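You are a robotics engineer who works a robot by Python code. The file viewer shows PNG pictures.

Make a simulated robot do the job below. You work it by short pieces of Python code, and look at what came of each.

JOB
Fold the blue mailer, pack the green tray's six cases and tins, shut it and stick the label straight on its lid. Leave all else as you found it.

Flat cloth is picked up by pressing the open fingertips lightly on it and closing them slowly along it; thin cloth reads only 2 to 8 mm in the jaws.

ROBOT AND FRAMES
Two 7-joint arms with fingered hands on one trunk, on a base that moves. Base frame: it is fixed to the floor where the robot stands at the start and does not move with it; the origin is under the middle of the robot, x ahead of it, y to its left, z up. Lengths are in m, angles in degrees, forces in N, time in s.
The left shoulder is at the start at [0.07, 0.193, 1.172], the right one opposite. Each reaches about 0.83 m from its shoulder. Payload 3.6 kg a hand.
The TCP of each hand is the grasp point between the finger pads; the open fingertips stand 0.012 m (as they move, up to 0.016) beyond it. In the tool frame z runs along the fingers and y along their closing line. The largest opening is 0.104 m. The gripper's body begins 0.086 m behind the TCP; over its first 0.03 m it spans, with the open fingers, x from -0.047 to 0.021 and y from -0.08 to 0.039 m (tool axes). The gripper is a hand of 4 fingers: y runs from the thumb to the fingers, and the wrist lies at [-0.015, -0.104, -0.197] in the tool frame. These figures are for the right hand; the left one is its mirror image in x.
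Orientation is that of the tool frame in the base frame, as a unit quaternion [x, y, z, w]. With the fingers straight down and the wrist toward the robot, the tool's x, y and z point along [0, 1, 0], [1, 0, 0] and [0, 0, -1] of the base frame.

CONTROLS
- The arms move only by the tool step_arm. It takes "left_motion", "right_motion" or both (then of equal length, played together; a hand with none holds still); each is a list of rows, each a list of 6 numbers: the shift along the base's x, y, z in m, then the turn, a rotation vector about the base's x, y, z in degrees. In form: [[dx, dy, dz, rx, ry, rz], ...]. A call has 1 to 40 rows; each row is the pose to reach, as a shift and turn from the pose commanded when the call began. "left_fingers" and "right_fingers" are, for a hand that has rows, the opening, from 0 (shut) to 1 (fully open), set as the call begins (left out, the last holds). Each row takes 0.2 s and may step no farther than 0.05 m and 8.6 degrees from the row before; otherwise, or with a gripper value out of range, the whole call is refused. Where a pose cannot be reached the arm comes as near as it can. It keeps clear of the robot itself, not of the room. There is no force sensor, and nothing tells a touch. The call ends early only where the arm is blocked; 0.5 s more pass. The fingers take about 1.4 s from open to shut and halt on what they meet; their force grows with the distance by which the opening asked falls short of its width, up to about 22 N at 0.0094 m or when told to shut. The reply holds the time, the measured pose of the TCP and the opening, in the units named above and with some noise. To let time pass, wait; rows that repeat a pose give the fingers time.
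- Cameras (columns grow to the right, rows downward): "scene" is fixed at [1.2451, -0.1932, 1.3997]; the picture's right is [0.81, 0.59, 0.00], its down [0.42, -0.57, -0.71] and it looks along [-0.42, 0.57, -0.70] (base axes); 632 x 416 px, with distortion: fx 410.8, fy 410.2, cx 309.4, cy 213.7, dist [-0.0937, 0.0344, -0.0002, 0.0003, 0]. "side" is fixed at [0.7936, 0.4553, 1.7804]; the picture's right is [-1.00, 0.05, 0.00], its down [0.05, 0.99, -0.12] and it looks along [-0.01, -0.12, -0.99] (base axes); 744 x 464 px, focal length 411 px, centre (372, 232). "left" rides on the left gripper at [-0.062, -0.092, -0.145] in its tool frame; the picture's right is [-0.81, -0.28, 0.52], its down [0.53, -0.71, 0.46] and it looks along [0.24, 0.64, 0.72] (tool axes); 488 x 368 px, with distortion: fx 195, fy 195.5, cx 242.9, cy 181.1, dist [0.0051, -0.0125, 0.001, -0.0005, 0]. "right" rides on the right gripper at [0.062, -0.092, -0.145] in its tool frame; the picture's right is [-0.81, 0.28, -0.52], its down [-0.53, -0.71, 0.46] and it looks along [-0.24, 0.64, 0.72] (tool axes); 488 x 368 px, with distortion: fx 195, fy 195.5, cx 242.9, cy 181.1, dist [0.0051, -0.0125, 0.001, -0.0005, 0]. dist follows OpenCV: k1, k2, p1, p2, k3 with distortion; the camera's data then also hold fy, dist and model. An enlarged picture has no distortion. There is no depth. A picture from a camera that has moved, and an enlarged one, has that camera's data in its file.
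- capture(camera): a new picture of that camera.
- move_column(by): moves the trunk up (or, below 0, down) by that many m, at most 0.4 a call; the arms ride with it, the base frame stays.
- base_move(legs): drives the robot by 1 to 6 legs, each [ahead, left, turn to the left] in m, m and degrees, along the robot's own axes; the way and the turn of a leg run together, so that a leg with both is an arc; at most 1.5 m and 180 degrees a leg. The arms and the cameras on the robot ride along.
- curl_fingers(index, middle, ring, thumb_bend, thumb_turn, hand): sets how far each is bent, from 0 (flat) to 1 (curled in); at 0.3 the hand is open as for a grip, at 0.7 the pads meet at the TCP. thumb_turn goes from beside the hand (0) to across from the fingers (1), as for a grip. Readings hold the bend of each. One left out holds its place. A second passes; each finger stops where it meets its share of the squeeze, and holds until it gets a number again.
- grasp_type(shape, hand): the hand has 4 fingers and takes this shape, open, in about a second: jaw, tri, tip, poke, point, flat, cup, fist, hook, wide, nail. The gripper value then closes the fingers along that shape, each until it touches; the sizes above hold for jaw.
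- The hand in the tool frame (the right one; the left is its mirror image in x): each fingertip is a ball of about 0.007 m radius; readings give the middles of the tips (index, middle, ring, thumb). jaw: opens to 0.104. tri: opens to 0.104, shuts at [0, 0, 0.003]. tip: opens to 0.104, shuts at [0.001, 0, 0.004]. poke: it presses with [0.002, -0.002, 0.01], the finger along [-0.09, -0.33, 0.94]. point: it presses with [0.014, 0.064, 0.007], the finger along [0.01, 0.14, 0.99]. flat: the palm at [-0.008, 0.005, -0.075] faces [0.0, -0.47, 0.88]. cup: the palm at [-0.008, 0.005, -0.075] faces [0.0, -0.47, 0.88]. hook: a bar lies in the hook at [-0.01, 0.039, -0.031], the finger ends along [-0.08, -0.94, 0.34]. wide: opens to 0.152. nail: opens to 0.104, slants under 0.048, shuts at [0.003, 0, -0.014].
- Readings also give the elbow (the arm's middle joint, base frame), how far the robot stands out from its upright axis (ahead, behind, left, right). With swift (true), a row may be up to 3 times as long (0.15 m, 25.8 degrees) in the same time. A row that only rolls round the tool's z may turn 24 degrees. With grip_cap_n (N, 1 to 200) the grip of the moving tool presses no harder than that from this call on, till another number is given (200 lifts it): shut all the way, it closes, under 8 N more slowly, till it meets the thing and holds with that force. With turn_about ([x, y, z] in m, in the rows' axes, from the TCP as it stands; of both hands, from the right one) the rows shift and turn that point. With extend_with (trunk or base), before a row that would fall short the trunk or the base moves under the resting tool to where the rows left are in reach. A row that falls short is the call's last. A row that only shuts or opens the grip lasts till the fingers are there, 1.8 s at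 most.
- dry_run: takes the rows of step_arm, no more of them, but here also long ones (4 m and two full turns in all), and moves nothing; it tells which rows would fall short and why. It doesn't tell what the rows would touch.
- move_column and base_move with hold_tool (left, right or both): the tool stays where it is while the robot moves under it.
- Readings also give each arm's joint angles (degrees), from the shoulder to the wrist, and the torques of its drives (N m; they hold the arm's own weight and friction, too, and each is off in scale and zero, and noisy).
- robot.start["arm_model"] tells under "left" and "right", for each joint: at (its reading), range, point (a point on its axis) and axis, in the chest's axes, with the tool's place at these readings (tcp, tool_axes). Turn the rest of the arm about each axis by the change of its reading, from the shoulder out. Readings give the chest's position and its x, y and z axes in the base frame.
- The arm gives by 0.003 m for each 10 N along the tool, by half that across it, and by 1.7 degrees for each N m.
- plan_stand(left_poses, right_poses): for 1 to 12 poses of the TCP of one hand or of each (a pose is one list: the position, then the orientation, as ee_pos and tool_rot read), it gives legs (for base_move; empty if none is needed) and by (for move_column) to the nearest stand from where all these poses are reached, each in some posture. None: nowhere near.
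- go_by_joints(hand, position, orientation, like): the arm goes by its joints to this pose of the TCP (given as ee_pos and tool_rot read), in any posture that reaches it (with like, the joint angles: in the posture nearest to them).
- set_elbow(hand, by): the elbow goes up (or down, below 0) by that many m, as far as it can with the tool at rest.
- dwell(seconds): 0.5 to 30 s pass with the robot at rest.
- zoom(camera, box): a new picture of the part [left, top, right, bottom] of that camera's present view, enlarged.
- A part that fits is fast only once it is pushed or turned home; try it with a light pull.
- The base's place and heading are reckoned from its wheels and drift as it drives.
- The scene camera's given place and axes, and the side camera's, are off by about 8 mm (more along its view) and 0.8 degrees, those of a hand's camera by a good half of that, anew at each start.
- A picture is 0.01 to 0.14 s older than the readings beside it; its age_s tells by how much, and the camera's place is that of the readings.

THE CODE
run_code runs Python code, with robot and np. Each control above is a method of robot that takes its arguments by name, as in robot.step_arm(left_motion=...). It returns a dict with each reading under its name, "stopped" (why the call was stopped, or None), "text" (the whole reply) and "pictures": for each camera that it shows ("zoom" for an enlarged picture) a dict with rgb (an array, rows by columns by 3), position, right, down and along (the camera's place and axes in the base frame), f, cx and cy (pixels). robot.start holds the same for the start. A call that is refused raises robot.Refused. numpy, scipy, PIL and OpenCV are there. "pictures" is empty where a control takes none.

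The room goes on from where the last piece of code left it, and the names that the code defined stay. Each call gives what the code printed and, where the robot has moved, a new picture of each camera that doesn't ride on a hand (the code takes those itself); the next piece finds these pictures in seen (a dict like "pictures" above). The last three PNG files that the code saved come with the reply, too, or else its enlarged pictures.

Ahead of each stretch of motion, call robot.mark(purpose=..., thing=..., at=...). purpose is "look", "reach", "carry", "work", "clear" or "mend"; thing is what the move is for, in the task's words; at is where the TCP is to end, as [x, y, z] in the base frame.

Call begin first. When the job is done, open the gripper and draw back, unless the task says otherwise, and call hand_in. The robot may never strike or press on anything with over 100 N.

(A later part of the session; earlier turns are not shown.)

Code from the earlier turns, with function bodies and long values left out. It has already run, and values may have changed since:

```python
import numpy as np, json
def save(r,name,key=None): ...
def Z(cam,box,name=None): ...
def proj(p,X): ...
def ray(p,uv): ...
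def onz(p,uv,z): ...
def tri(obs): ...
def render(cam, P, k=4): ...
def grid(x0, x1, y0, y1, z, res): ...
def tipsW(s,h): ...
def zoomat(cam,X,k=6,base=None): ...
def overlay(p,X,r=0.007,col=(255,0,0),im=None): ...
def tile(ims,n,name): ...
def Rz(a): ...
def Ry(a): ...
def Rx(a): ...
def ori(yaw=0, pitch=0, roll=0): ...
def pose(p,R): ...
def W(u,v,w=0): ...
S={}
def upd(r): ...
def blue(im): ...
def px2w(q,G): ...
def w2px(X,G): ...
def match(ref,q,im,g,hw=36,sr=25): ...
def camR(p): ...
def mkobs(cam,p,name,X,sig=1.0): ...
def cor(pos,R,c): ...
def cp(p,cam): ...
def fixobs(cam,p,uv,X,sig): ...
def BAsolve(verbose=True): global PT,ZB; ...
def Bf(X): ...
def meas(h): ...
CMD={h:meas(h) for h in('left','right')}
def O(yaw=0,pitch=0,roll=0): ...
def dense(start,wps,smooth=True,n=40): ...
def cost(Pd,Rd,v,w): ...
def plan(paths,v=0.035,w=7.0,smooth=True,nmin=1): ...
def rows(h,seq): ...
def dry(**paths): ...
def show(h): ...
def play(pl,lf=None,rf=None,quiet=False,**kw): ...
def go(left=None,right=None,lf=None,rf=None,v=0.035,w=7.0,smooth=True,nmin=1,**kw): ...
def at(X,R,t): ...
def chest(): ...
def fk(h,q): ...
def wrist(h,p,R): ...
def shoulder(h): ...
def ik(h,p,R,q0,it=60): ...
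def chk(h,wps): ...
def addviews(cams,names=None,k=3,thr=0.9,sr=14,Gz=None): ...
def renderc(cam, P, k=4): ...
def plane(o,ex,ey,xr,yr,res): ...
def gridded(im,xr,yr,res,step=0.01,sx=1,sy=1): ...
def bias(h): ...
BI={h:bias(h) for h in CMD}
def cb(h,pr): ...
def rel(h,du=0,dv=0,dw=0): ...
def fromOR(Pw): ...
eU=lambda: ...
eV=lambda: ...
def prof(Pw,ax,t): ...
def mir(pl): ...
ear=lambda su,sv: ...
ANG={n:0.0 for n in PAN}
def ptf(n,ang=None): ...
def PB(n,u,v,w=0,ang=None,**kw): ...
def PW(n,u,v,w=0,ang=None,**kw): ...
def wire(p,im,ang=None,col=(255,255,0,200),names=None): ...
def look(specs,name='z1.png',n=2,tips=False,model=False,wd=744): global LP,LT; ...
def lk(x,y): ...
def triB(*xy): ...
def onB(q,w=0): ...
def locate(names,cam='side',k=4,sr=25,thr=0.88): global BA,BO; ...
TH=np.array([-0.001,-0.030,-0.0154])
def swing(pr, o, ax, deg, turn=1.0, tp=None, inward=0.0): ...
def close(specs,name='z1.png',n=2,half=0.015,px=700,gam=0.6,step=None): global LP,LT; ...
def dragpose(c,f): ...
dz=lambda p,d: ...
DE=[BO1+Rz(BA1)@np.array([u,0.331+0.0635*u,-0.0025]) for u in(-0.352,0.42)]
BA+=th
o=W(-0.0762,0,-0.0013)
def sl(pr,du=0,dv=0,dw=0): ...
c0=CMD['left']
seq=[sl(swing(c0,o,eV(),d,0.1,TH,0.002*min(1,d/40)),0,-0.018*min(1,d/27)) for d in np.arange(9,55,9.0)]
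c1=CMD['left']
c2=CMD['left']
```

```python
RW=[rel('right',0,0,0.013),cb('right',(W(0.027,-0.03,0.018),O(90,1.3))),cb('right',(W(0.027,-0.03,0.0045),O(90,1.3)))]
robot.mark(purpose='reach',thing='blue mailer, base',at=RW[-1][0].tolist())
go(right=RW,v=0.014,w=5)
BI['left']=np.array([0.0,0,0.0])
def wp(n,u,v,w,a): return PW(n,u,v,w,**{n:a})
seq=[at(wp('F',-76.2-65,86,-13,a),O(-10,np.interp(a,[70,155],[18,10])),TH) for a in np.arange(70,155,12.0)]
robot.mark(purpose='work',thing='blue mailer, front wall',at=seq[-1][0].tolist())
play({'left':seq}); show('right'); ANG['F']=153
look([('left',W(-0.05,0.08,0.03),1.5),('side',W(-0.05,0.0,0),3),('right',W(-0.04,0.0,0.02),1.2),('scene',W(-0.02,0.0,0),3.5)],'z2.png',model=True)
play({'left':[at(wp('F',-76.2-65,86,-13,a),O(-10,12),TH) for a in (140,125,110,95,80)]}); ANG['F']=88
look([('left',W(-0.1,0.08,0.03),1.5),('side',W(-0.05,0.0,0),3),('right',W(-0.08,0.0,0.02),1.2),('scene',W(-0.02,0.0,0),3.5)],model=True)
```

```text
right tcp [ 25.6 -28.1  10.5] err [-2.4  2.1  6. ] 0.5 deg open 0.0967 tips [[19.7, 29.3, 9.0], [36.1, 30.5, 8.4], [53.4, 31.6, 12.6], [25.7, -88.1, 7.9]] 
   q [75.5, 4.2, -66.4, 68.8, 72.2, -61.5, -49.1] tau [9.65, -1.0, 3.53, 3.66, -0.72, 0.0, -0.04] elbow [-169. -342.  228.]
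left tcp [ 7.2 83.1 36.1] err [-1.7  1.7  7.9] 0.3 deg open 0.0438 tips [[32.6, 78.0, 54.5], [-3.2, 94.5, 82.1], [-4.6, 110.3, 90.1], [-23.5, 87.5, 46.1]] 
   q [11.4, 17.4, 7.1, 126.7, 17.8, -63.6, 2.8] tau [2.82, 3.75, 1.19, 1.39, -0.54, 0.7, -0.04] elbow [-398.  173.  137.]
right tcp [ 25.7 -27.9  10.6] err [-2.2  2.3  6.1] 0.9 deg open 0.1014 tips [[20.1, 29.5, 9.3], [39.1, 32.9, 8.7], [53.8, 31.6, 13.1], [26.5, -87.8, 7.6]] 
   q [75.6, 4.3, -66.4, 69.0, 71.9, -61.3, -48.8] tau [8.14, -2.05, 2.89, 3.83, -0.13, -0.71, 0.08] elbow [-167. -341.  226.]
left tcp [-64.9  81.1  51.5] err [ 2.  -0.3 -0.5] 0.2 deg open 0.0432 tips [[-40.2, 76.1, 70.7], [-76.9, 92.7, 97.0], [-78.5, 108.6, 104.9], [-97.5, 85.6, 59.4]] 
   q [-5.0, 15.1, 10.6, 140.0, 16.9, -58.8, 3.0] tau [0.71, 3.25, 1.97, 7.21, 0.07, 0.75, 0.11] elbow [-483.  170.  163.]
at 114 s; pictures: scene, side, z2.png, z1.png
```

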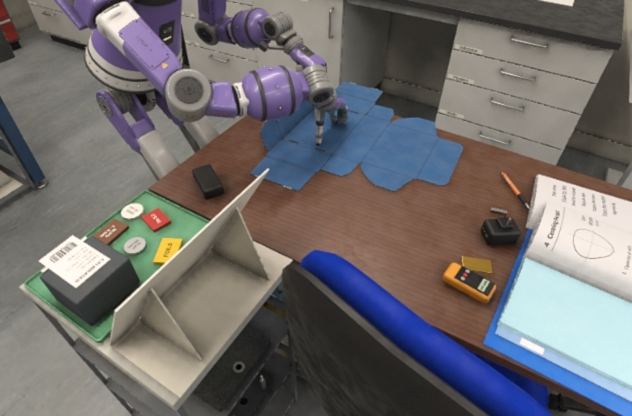

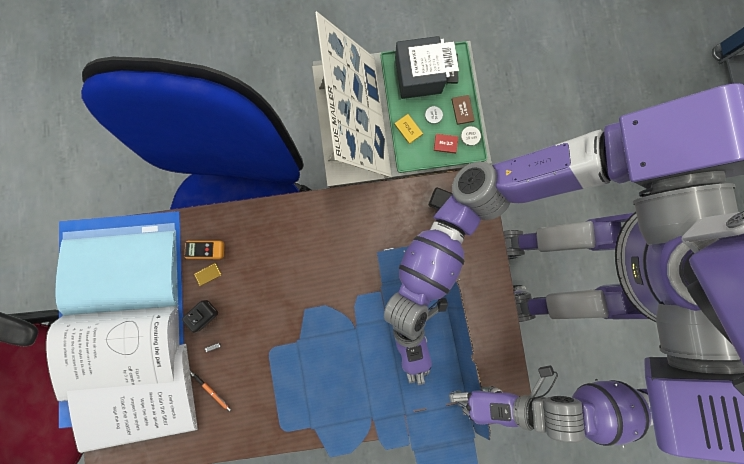

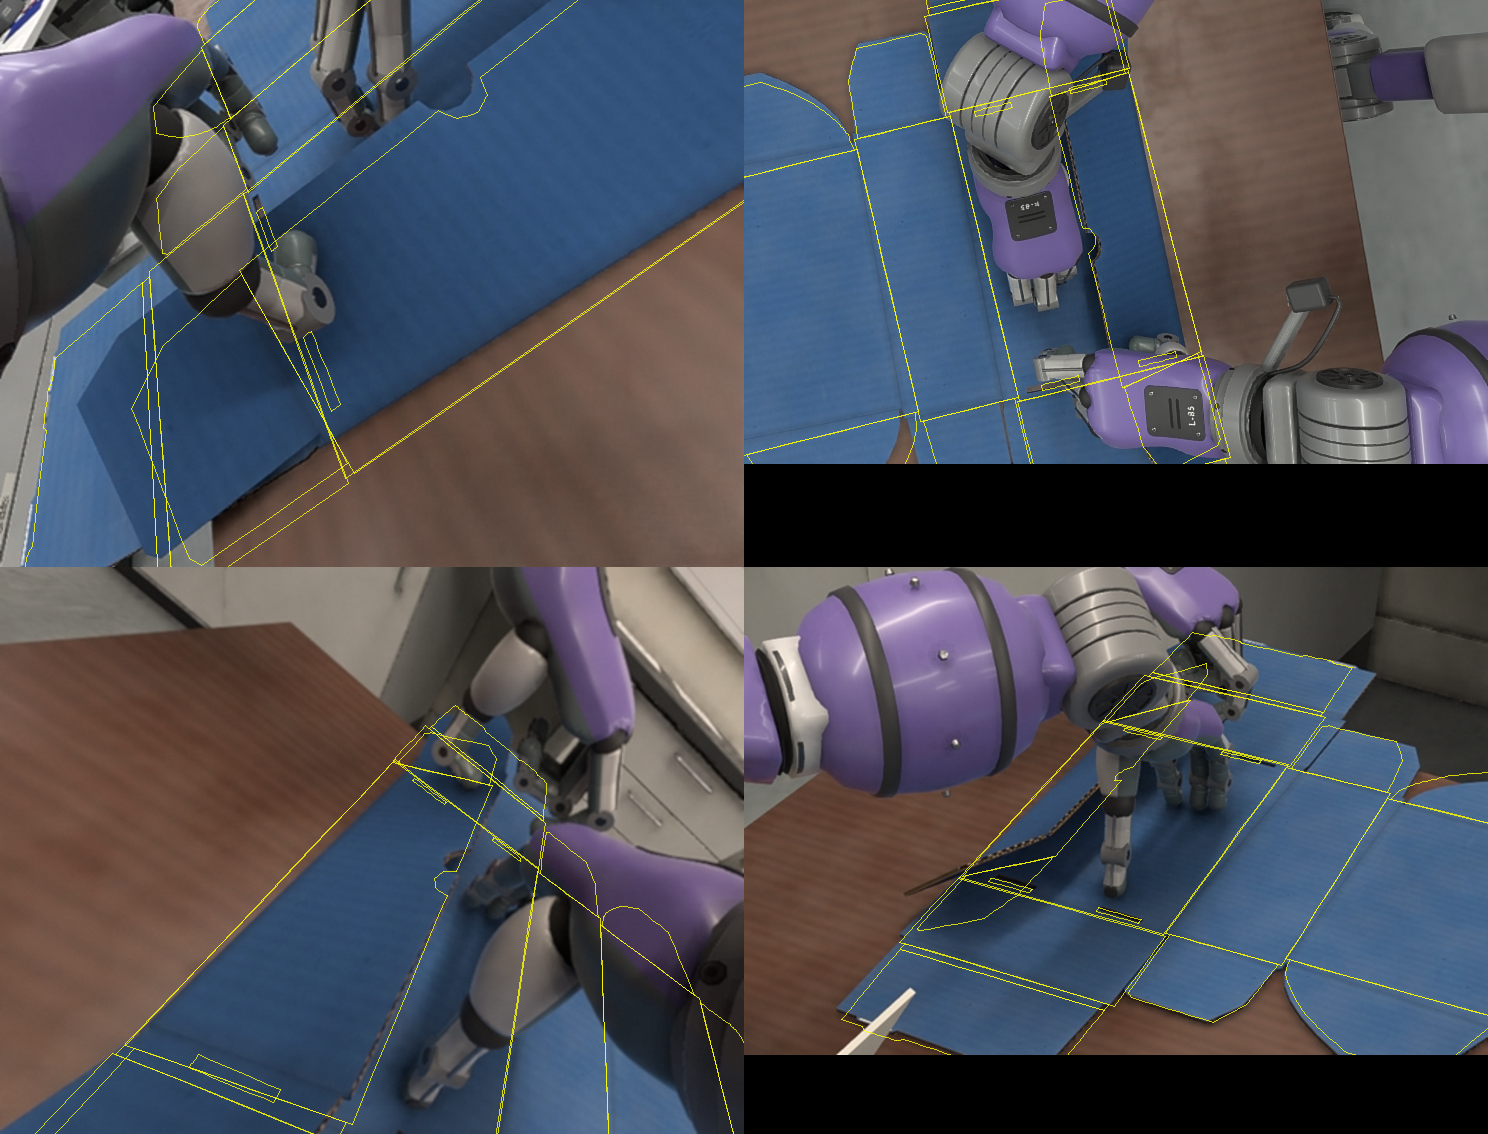

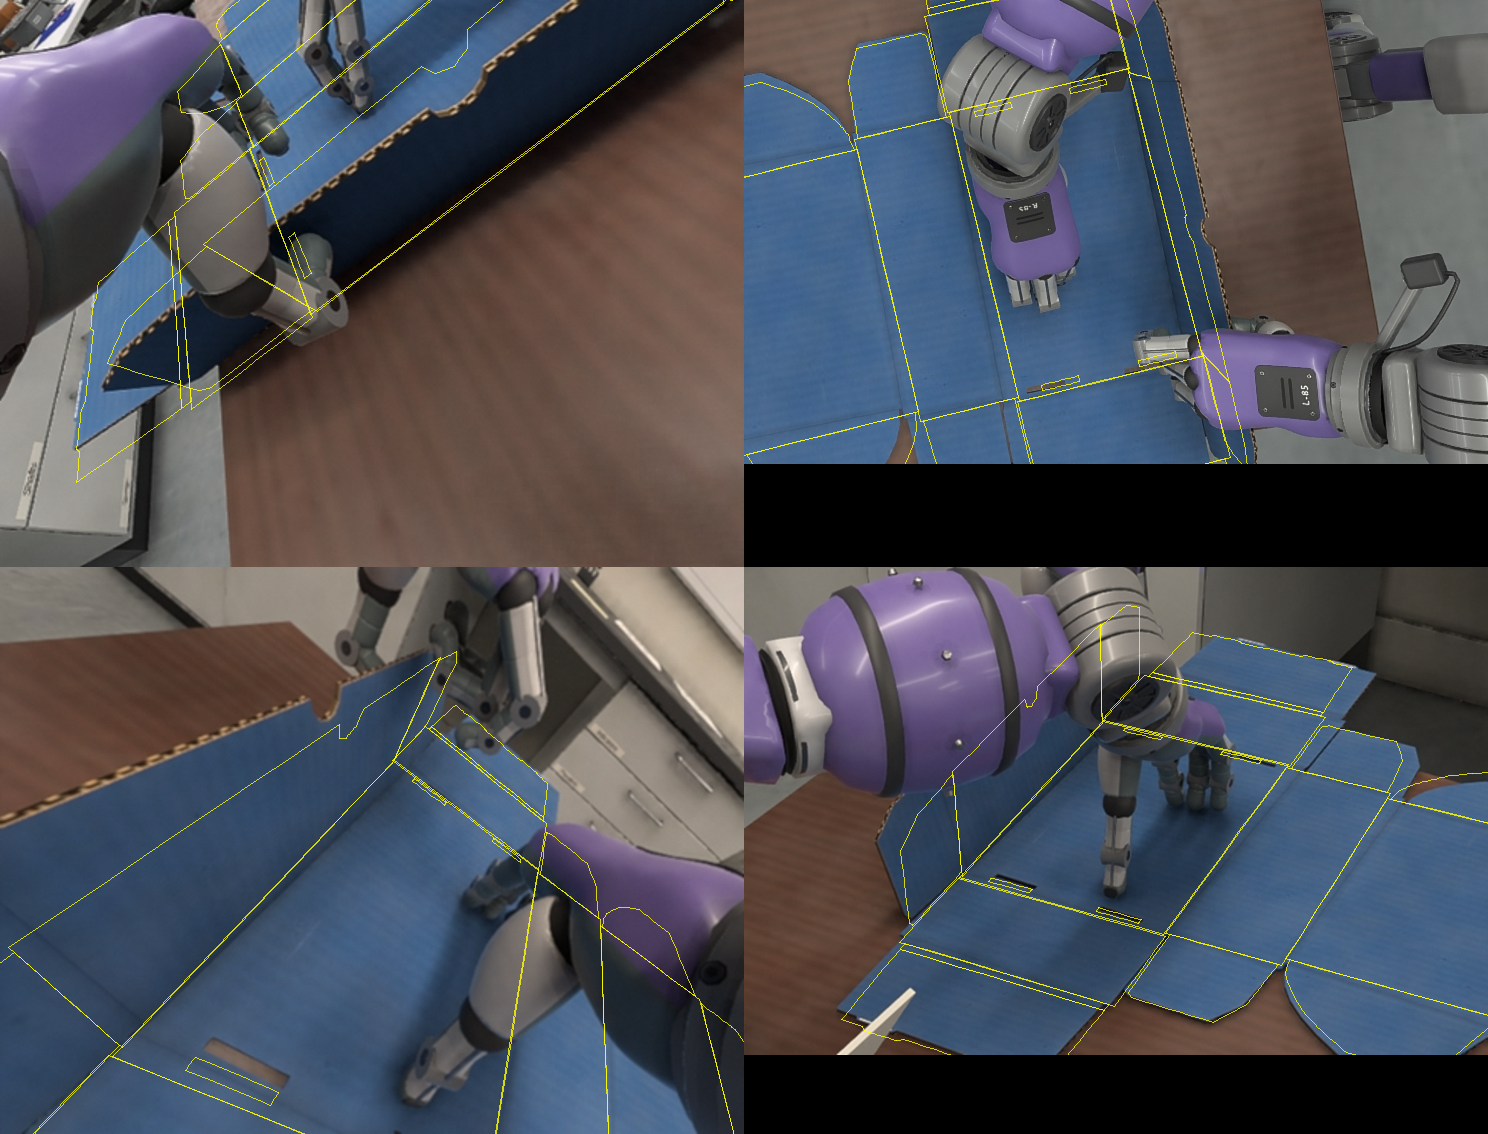

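```python
robot.mark(purpose='clear',thing='blue mailer, front wall',at=rel('left',-0.01,0.03,0.04)[0].tolist())
go(left=[rel('left',-0.012,0.0,0.004),rel('left',-0.012,0.02,0.035)],v=0.02)
LOCN=['tuckL','tuckR','lidFL','lidFR','dustL1','dustR1','dustR2','lidBL','lidBR','earBR','inR1','slot1','slot2']
BO=W(0.007,0); BA-=2.2
im=locate(LOCN,sr=25); print(BO,BA,Bf(DE[0]),Bf(DE[1])); ANG['F']=72
look([('left',W(-0.1,0.0,0.03),1.3),('side',W(-0.05,0.0,0),3),('right',W(-0.08,0.0,0.02),1.2),('scene',W(-0.02,0.0,0),3.5)],model=True)
```

```text
left tcp [-75.5  90.8  70.4] err [  3.5 -10.6 -16.6] 0.3 deg open 0.0432 tips [[-50.7, 85.8, 89.6], [-87.3, 102.4, 116.0], [-88.9, 118.3, 123.9], [-108.0, 95.4, 78.4]] 
   q [-7.2, 16.7, 13.7, 144.0, 19.7, -61.1, 3.9] tau [0.22, 3.33, 1.85, 6.7, -0.06, 0.76, 0.06] elbow [-491.  183.  166.]
12 pts shift [-0.4  2.1] turn -0.62 res 0.3
[0.6835 0.6645 0.7419] 7.850135585570858 [-0.2291  0.1808 -0.0025] [ 0.5435  0.1415 -0.0025]
at 121 s; pictures: scene, side, z1.png
```

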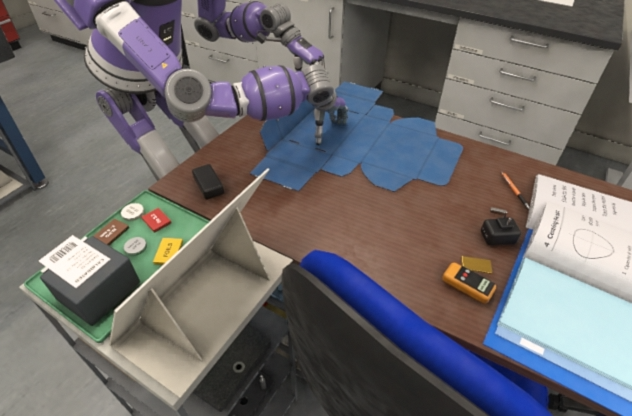

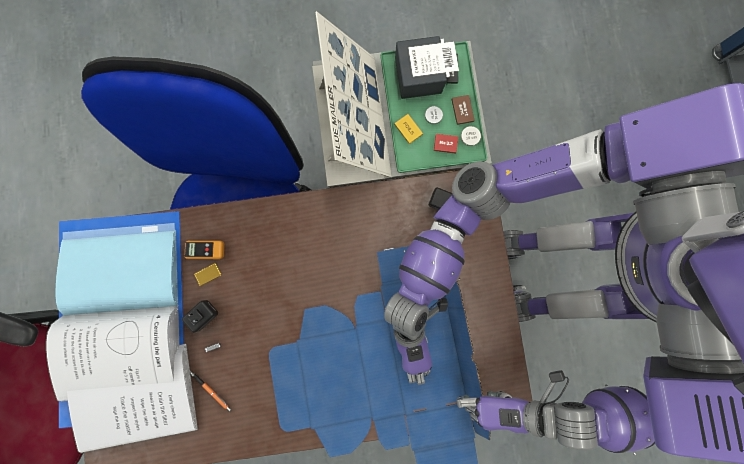

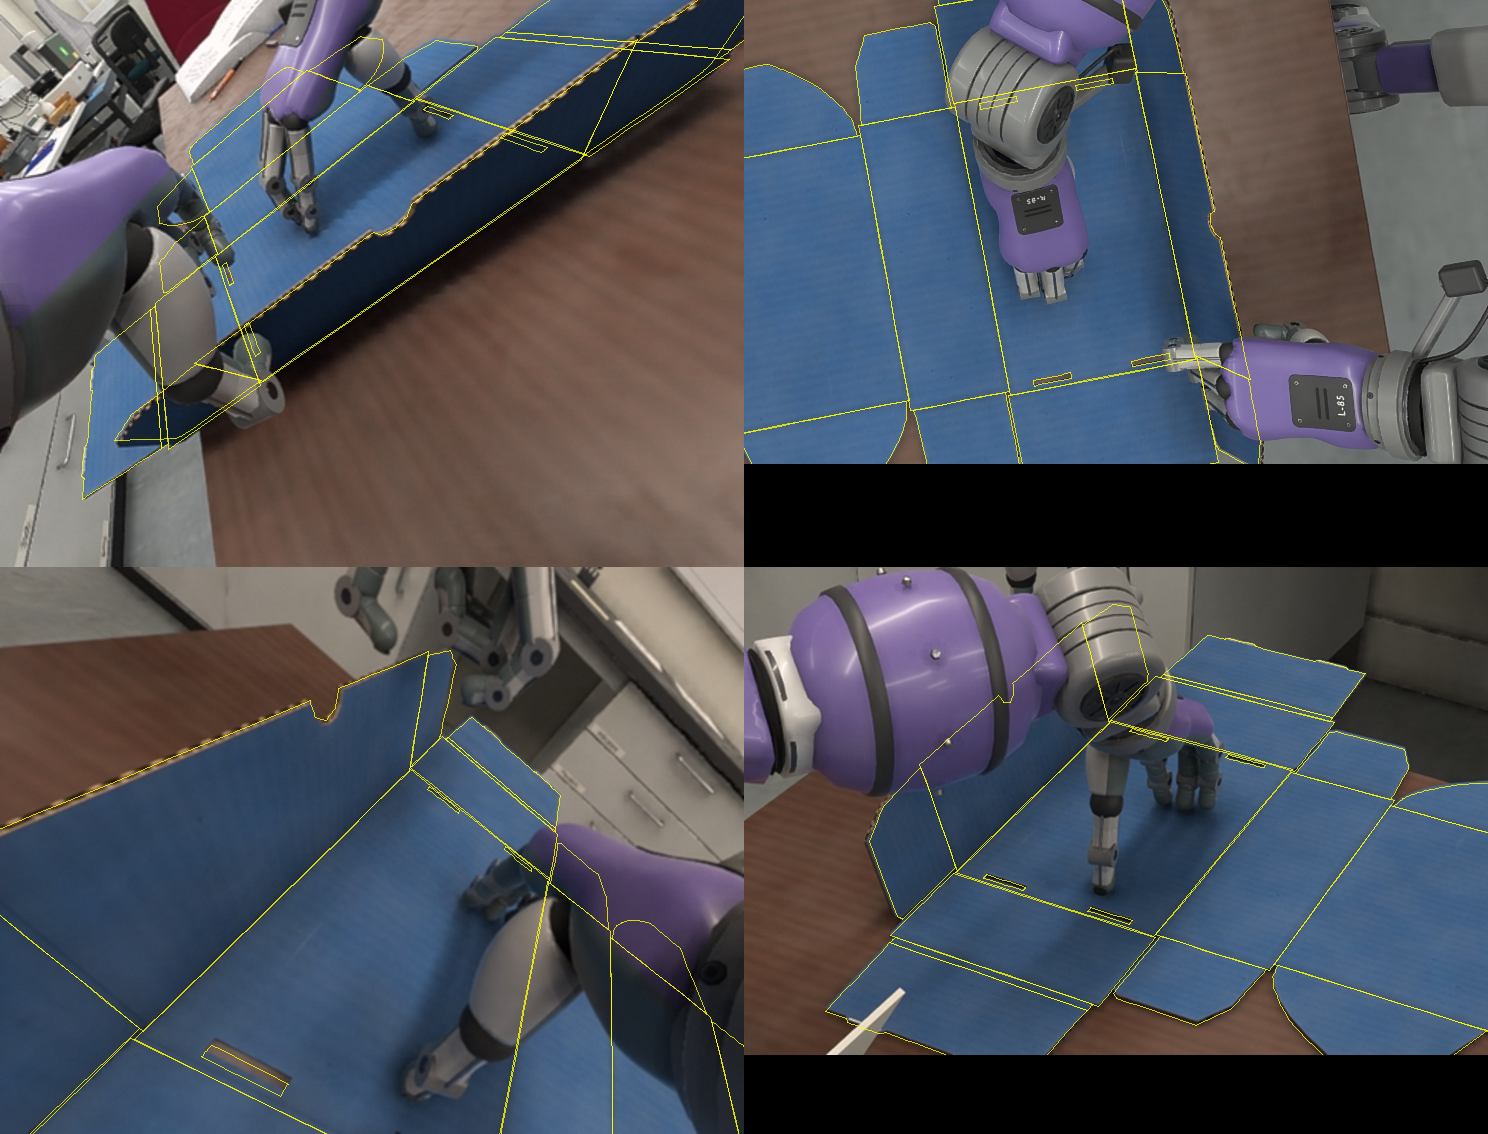

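```python
import re
def cmdtips(h):
    t=robot.dry_run(**{h+'_motion':[[0,0,0,0,0,0]]})['text']; m=re.search(h+r' fingertips[^\[]*(\[\[.*?\]\])',t); return np.array(json.loads(m.group(1))),t
for h in CMD:
    T,t=cmdtips(h); print(h,t[:160]); print((T-tipsW(S,h)).mean(0),(T-(CMD[h][0]+np.array(S[h+'_fingertips'])@CMD[h][1].T)).mean(0))
print(Bf(shoulder('left')),Bf(shoulder('right')))
```

```text
left every row is in reach
left fingertips at the last pose, as now bent (base frame): [[0.608, 0.734, 0.832], [0.569, 0.744, 0.857], [0.564, 0.76, 0.865], [0.55, 0.
[-0.0037 -0.0014 -0.0004] [ 0.0018 -0.0111 -0.0169]
right every row is in reach
right fingertips at the last pose, as now bent (base frame): [[0.693, 0.693, 0.745], [0.709, 0.697, 0.744], [0.726, 0.701, 0.748], [0.72, 
[ 0.0016 -0.0007 -0.0063] [-0.0011  0.0007  0.0004]
[-0.3649  0.0477  0.43  ] [-0.3948 -0.3363  0.4299]
at 123 s; pictures: scene, side
```

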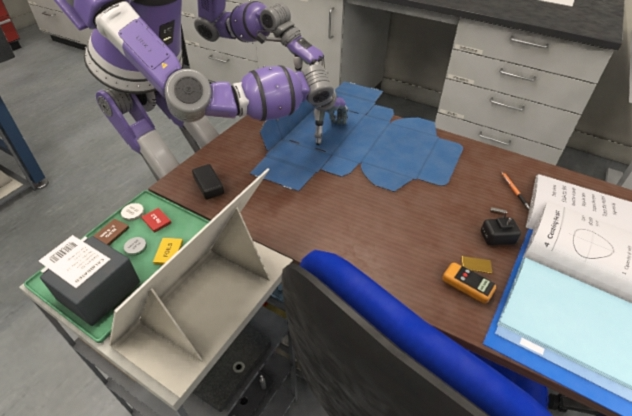

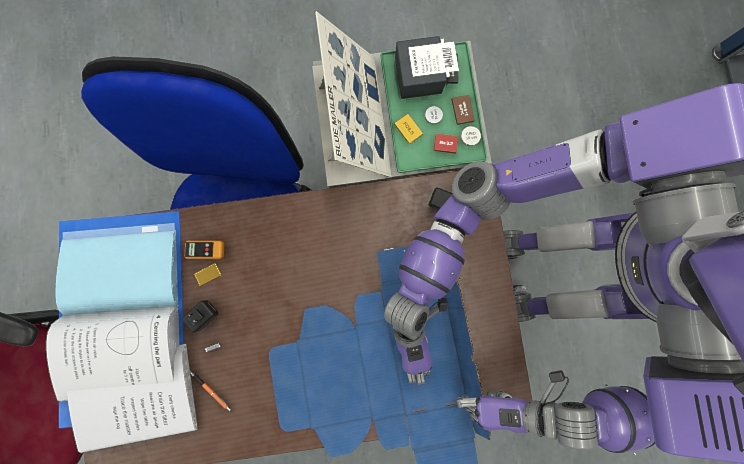

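```python
def sync(h,R=None):
    T,_=cmdtips(h); R=CMD[h][1] if R is None else R
    CMD[h]=((T-np.array(S[h+'_fingertips'])@R.T).mean(0),R)
sync('left')
_play=play
def play(pl,lf=None,rf=None,quiet=False,**kw):
    r=_play(pl,lf,rf,quiet,**kw)
    tail=r['text'].split('chest axes')[-1].split('\n')[1:]
    if tail and any(tail):
        print('NOTE:',' '.join(tail)[:600])
        if not r.get('stopped') and 'short' in ' '.join(tail):
            for h in pl:
                T,_=cmdtips(h); f=np.array(S[h+'_fingertips'])
                k=int(np.argmin([np.abs(p+f@R.T-T).max() for p,R in pl[h]])); print(h,'ended at row',k+1,'of',len(pl[h])); CMD[h]=pl[h][k]; sync(h)
    return r
LW=[(W(-0.074,0.125,0.088),O(-18,12)),(W(-0.03,0.16,0.108),O(-18,10)),(W(0.10,0.175,0.085),O(-8,8)),(W(0.235,0.18,0.055),O(0,6))]
chk('left',LW)
robot.mark(purpose='reach',thing='blue mailer, left lid flap',at=W(0.25,0.17,-0.02).tolist())
go(left=LW,v=0.035)
upd(robot.grasp_type(shape='hook',hand='left')); print(S['left_fingertips'],S['left_bend'],S['left_opening'])
TL_=tipsW(S,'left')
look([('left',TL_[:3],2),('scene',TL_[:3],5),('side',TL_[:3],5),('left',TL_[:3],1)],tips=True)
```

```text
left [-74. 125.  88.] d 0.270 q [-10.  33.  24. 138.  45. -55.  -4.] e 0.0000 elbow [-486.  236.  210.] wrist [-205.  183.  259.]
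left [-30. 160. 108.] d 0.306 q [ -1.  42.  26. 130.  52. -60.  -3.] e 0.0000 elbow [-433.  270.  220.] wrist [-155.  216.  284.]
left [100. 175.  85.] d 0.409 q [ 31.  42.   3. 106.  40. -62.   6.] e 0.0000 elbow [-306.  255.  202.] wrist [-27. 208. 266.]
left [235. 180.  55.] d 0.533 q [ 62.  31. -11.  67.  31. -56.   2.] e 0.0000 elbow [-178.  188.  221.] wrist [111. 195. 240.]
left tcp [235.9 180.4  55.5] err [0.9 0.4 0.5] 0.2 deg open 0.0432 tips [[263.0, 179.6, 72.0], [227.0, 189.8, 102.2], [223.6, 205.2, 110.5], [204.1, 179.4, 66.8]] 
   q [61.8, 30.1, -10.2, 66.7, 30.0, -56.0, 1.3] tau [13.61, 5.55, 3.2, 6.29, 0.09, 0.69, 0.01] elbow [-178.  184.  219.]
[[-0.0083, 0.0341, -0.0161], [0.0106, 0.0392, -0.0077], [0.0281, 0.0341, -0.014], [-0.0492, 0.0488, -0.0419]] [0.58, 0.49, 0.54, 0.77, 0.17] 0.0402
at 131 s; pictures: scene, side, z1.png
```

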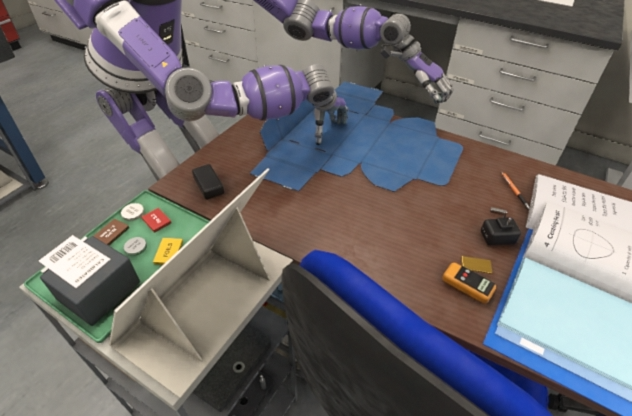

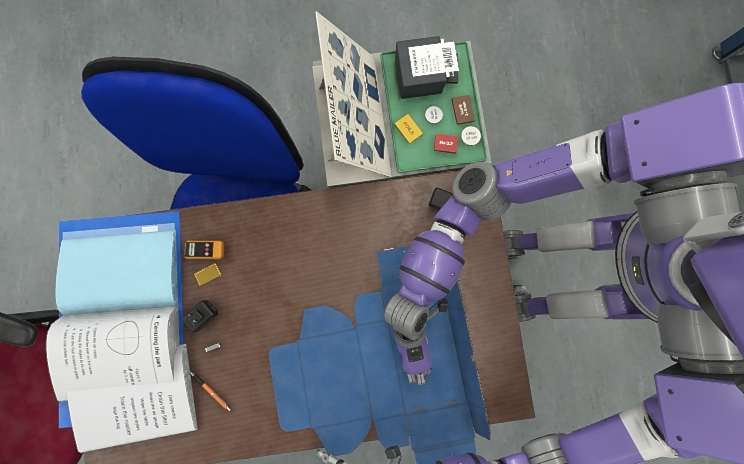

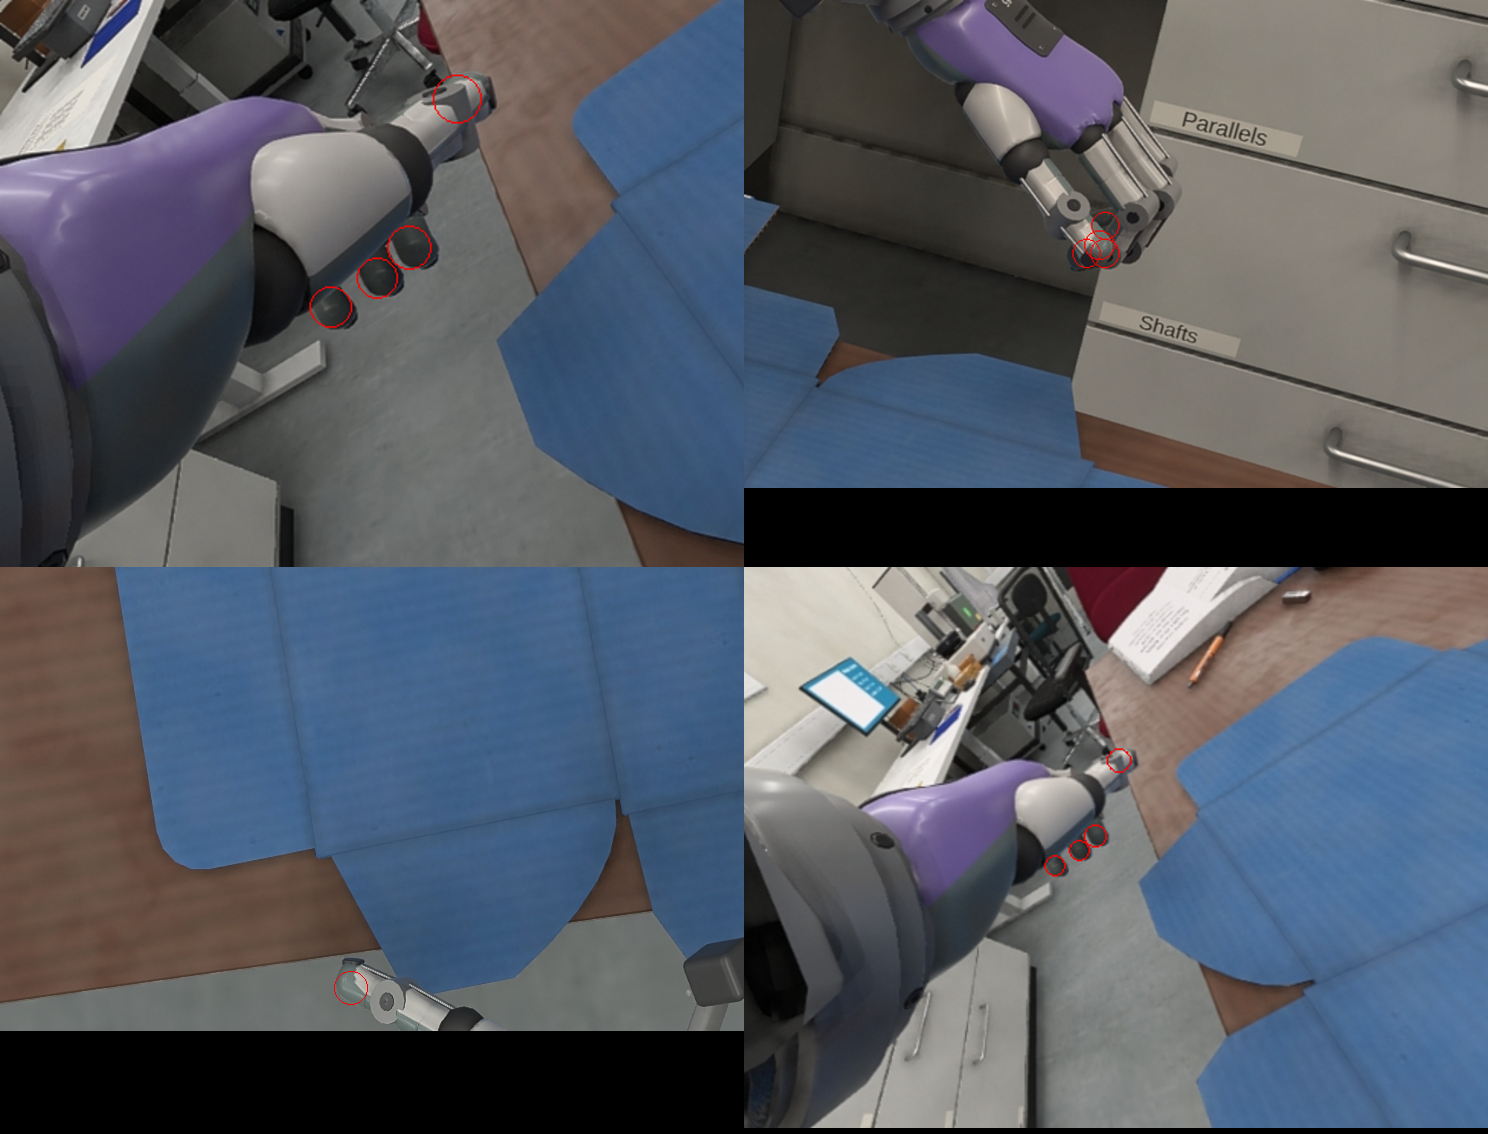

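```python
HK=np.array([-0.0083,0.0341,-0.0161]); BI['left']=np.array([0.0007,0.0005,0.0]); Rl=O(0,8,-4)
LW=[at(W(0.294,0.174,0.03),Rl,HK),at(W(0.296,0.173,-0.006),Rl,HK)]; LW2=[at(W(0.290,0.172,-0.0125),Rl,HK),at(W(0.268,0.171,-0.0125),Rl,HK)]
chk('left',LW+LW2); print(robot.dry_run(left_motion=rows('left',plan({'left':LW+LW2},0.02)['left']))['text'])
```

```text
left [262. 181.   9.] d 0.577 q [ 68.  26. -10.  45.  38. -42. -10.] e 0.0001 elbow [-151.  163.  234.] wrist [132. 208. 188.]
left [264. 180. -27.] d 0.594 q [ 72.  23. -11.  31.  43. -34. -20.] e 0.0001 elbow [-134.  147.  244.] wrist [134. 207. 152.]
left [258. 179. -34.] d 0.592 q [ 70.  23. -11.  33.  42. -34. -19.] e 0.0001 elbow [-141.  149.  237.] wrist [128. 206. 145.]
left [236. 178. -34.] d 0.573 q [ 62.  26. -10.  47.  38. -38. -10.] e 0.0000 elbow [-173.  164.  212.] wrist [106. 205. 145.]
every row is in reach
left fingertips at the last pose, as now bent (base frame): [[0.924, 0.871, 0.73], [0.927, 0.889, 0.723], [0.917, 0.907, 0.725], [0.942, 0.834, 0.759]]
at 133 s; pictures: scene, side
```

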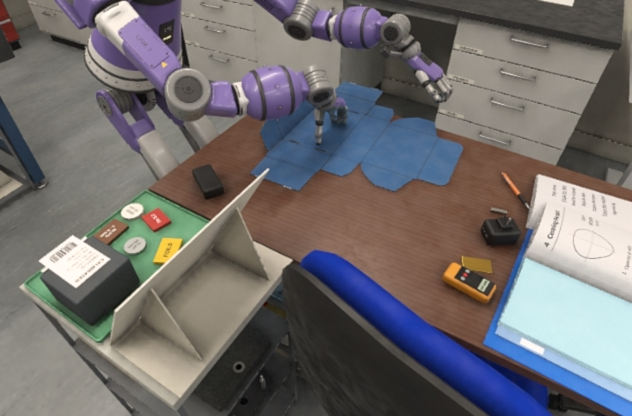

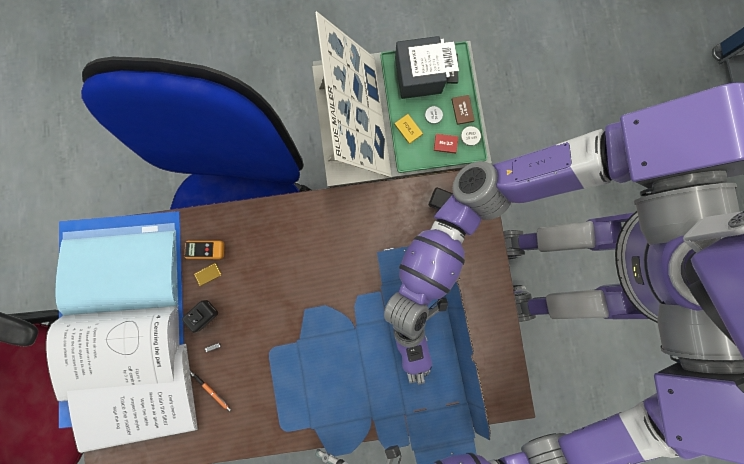

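```python
go(left=[cb('left',w) for w in LW],v=0.025)
TL_=tipsW(S,'left')
look([('left',TL_[0],3),('scene',TL_[0],6),('side',TL_[0],6),('right',TL_[0],4)],tips=True,model=True)
```

```text
left tcp [261.9 180.4 -26. ] err [-1.9  1.   1.2] 0.2 deg open 0.0397 tips [[292.1, 172.9, -3.0], [297.1, 190.8, -11.8], [289.7, 210.1, -8.8], [304.2, 134.9, 24.9]] 
   q [71.0, 23.3, -10.3, 33.7, 41.6, -34.8, -18.5] tau [15.22, 4.52, 1.68, 6.43, 0.23, 0.84, 0.06] elbow [-138.  148.  242.]
at 138 s; pictures: scene, side, z1.png
```

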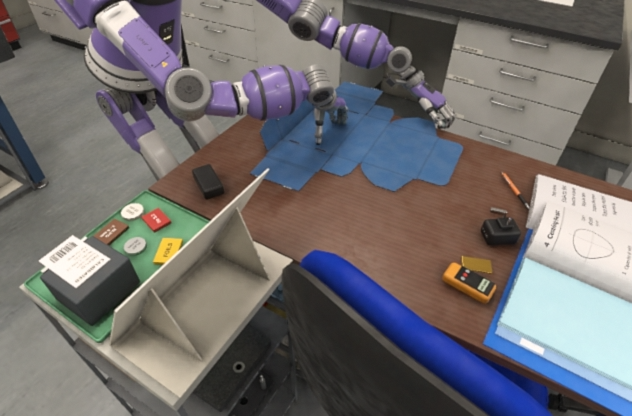

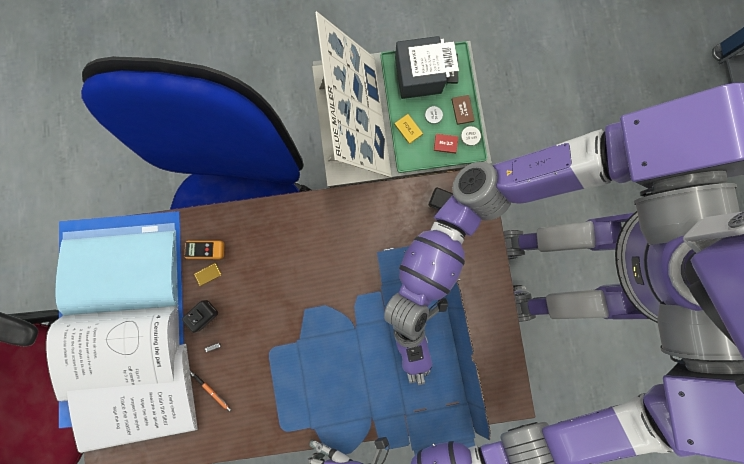

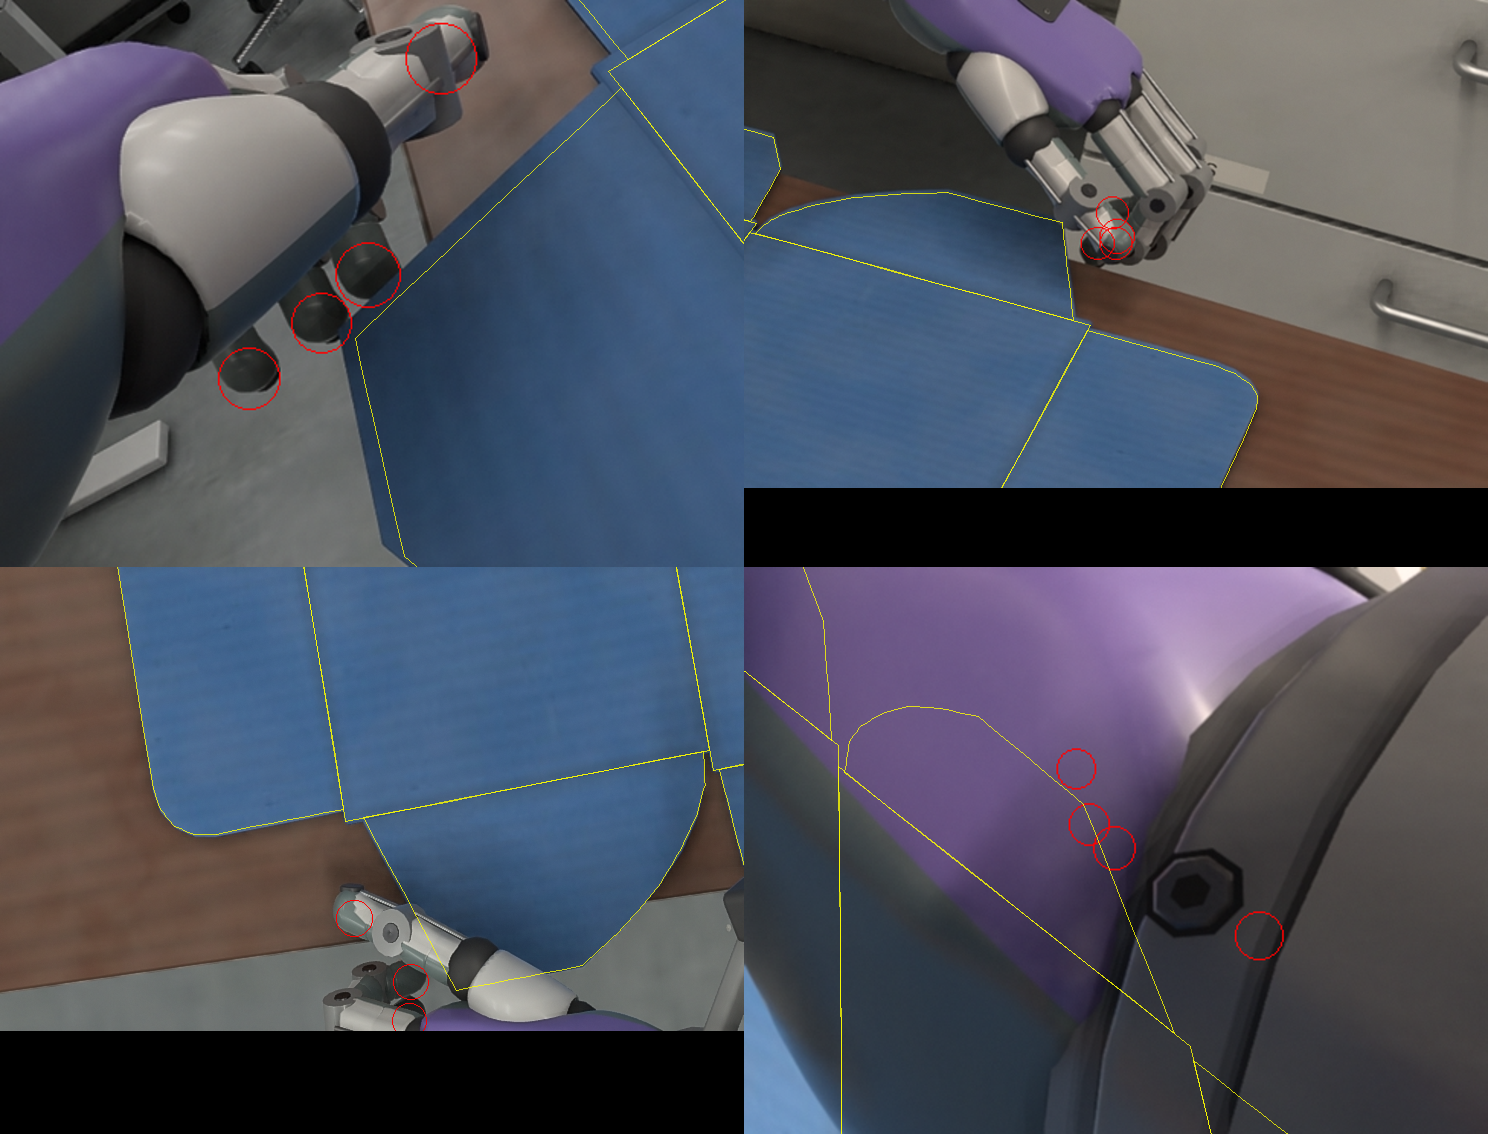

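```python
HK=np.array(S['left_fingertips'][0]); print(HK); BI['left']=np.array([-0.001,0.001,0.001])
go(left=[cb('left',at(W(0.290,0.173,-0.012),Rl,HK)),cb('left',at(W(0.264,0.172,-0.012),Rl,HK))],v=0.011,smooth=False)
robot.mark(purpose='work',thing='blue mailer, back wall and lid',at=W(0.2,0.15,0.05).tolist())
go(left=[cb('left',at(W(0.263,0.171,0.012),O(0,11,-3),HK)),cb('left',at(W(0.262,0.166,0.033),O(0,15,-2),HK))],v=0.012)
ANG['B']=12; TL_=tipsW(S,'left')
look([('left',TL_[0],2),('scene',W(0.22,0.05,0.02),3),('side',W(0.22,0.05,0.02),3),('right',W(0.1,-0.1,0),1)],tips=True,model=True)
```

```text
[-0.009   0.0331 -0.018 ]
left tcp [233.7 180.2 -34.8] err [-0.9  1.9  1.2] 0.2 deg open 0.0403 tips [[266.1, 173.3, -12.2], [268.8, 190.6, -20.6], [261.5, 209.9, -17.6], [276.2, 134.7, 16.0]] 
   q [61.5, 25.6, -9.2, 48.0, 37.9, -38.0, -10.6] tau [11.74, 5.59, 2.14, 6.35, 0.33, 0.14, 0.02] elbow [-177.  164.  214.]
left tcp [234.9 174.9   5.4] err [-0.7  2.  -0.4] 0.4 deg open 0.0397 tips [[261.5, 167.9, 30.5], [267.9, 185.4, 24.1], [259.9, 204.5, 26.7], [271.5, 128.6, 59.8]] 
   q [54.4, 26.7, -6.5, 63.7, 30.6, -38.4, -2.2] tau [11.45, 4.26, 1.47, 7.62, 0.59, 0.45, -0.07] elbow [-203.  173.  193.]
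at 143 s; pictures: scene, side, z1.png
```

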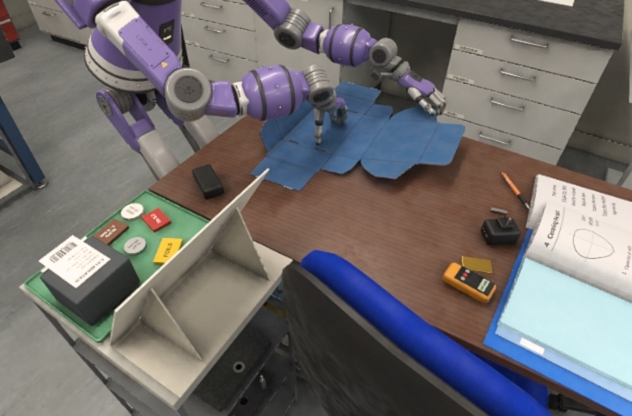

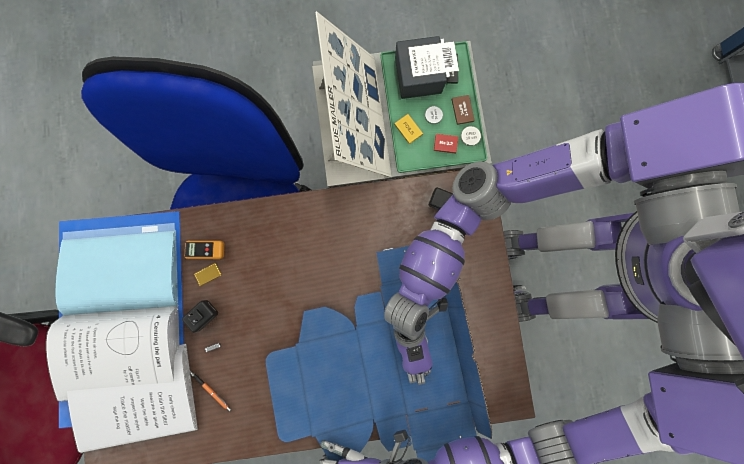

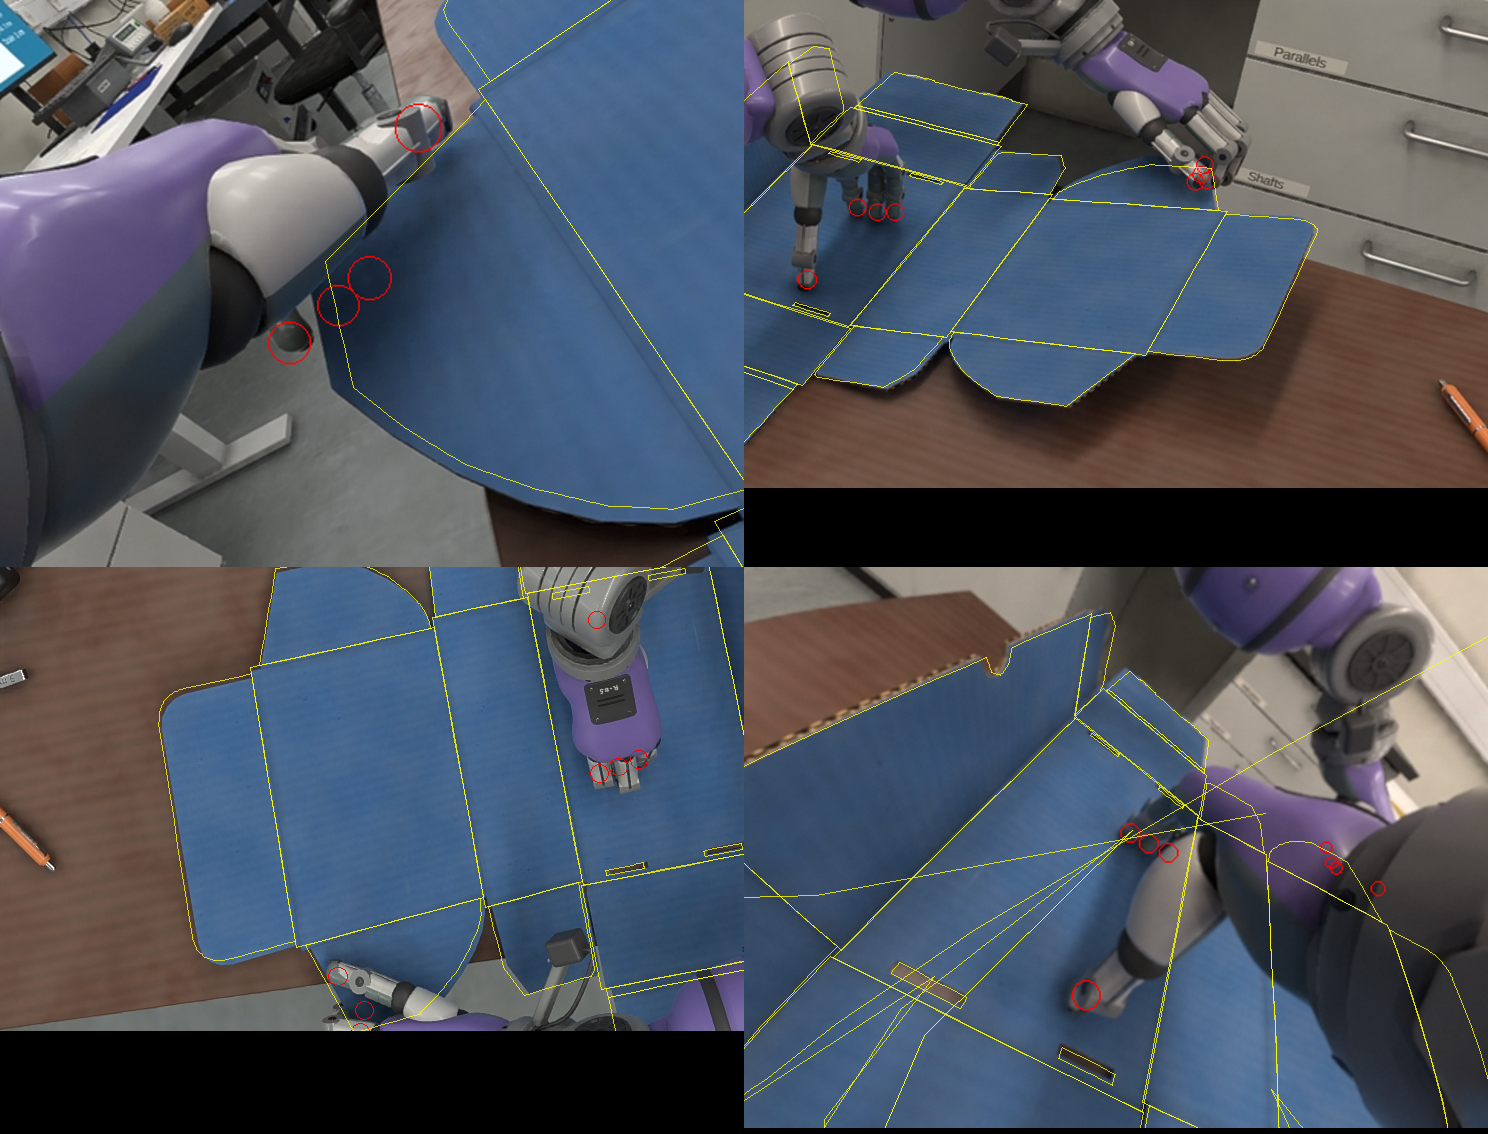

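```python
HK=np.array(S['left_fingertips'][0]); BI['left']=np.array([-0.0005,0.001,0.0])
def bp(r,v,a,off=12.5): return PW('B',76.2+r,v,-off,B=a)
seq=[cb('left',at(bp(r,v,a),O(0,pt,rl),HK)) for a,r,v,pt,rl in[(15,190,161,17,-2),(18,192,153,19,-1),(22,193,148,22,0),(28,193,147,26,0),(35,192,147,31,0),(42,192,147,36,0),(49,192,147,42,0),(56,191,147,48,0),(63,191,147,54,0),(70,191,147,60,0)]]
chk('left',seq[3::3])
play({'left':seq[:7]})
ANG['B']=47; TL_=tipsW(S,'left')
look([('left',TL_[0],1.5),('scene',W(0.18,0.05,0.08),3),('side',W(0.15,0.05,0.08),3),('right',W(0.1,-0.1,0),1)],tips=True,model=True)
```

```text
left [231. 154.  50.] d 0.500 q [ 46.  25.  -3.  79.  21. -34.   4.] e 0.0000 elbow [-239.  169.  171.] wrist [ 51. 169. 181.]
left [199. 154. 102.] d 0.452 q [ 33.  23.   4.  94.  17. -22.   6.] e 0.0000 elbow [-299.  170.  150.] wrist [-10. 169. 179.]
left [151. 154. 138.] d 0.427 q [ 21.  20.   9. 101.  15.  -0.   6.] e 0.0001 elbow [-361.  159.  138.] wrist [-71. 169. 147.]
left tcp [199.9 155.6 102.6] err [1.2 1.5 0.5] 0.6 deg open 0.0401 tips [[214.4, 147.4, 138.2], [220.8, 165.5, 134.5], [212.3, 184.5, 133.7], [208.4, 107.6, 166.5]] 
   q [33.8, 23.4, 4.5, 93.9, 18.3, -22.7, 5.4] tau [6.77, 4.95, 0.24, 6.4, 0.33, 0.52, -0.08] elbow [-298.  167.  148.]
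at 148 s; pictures: scene, side, z1.png
```

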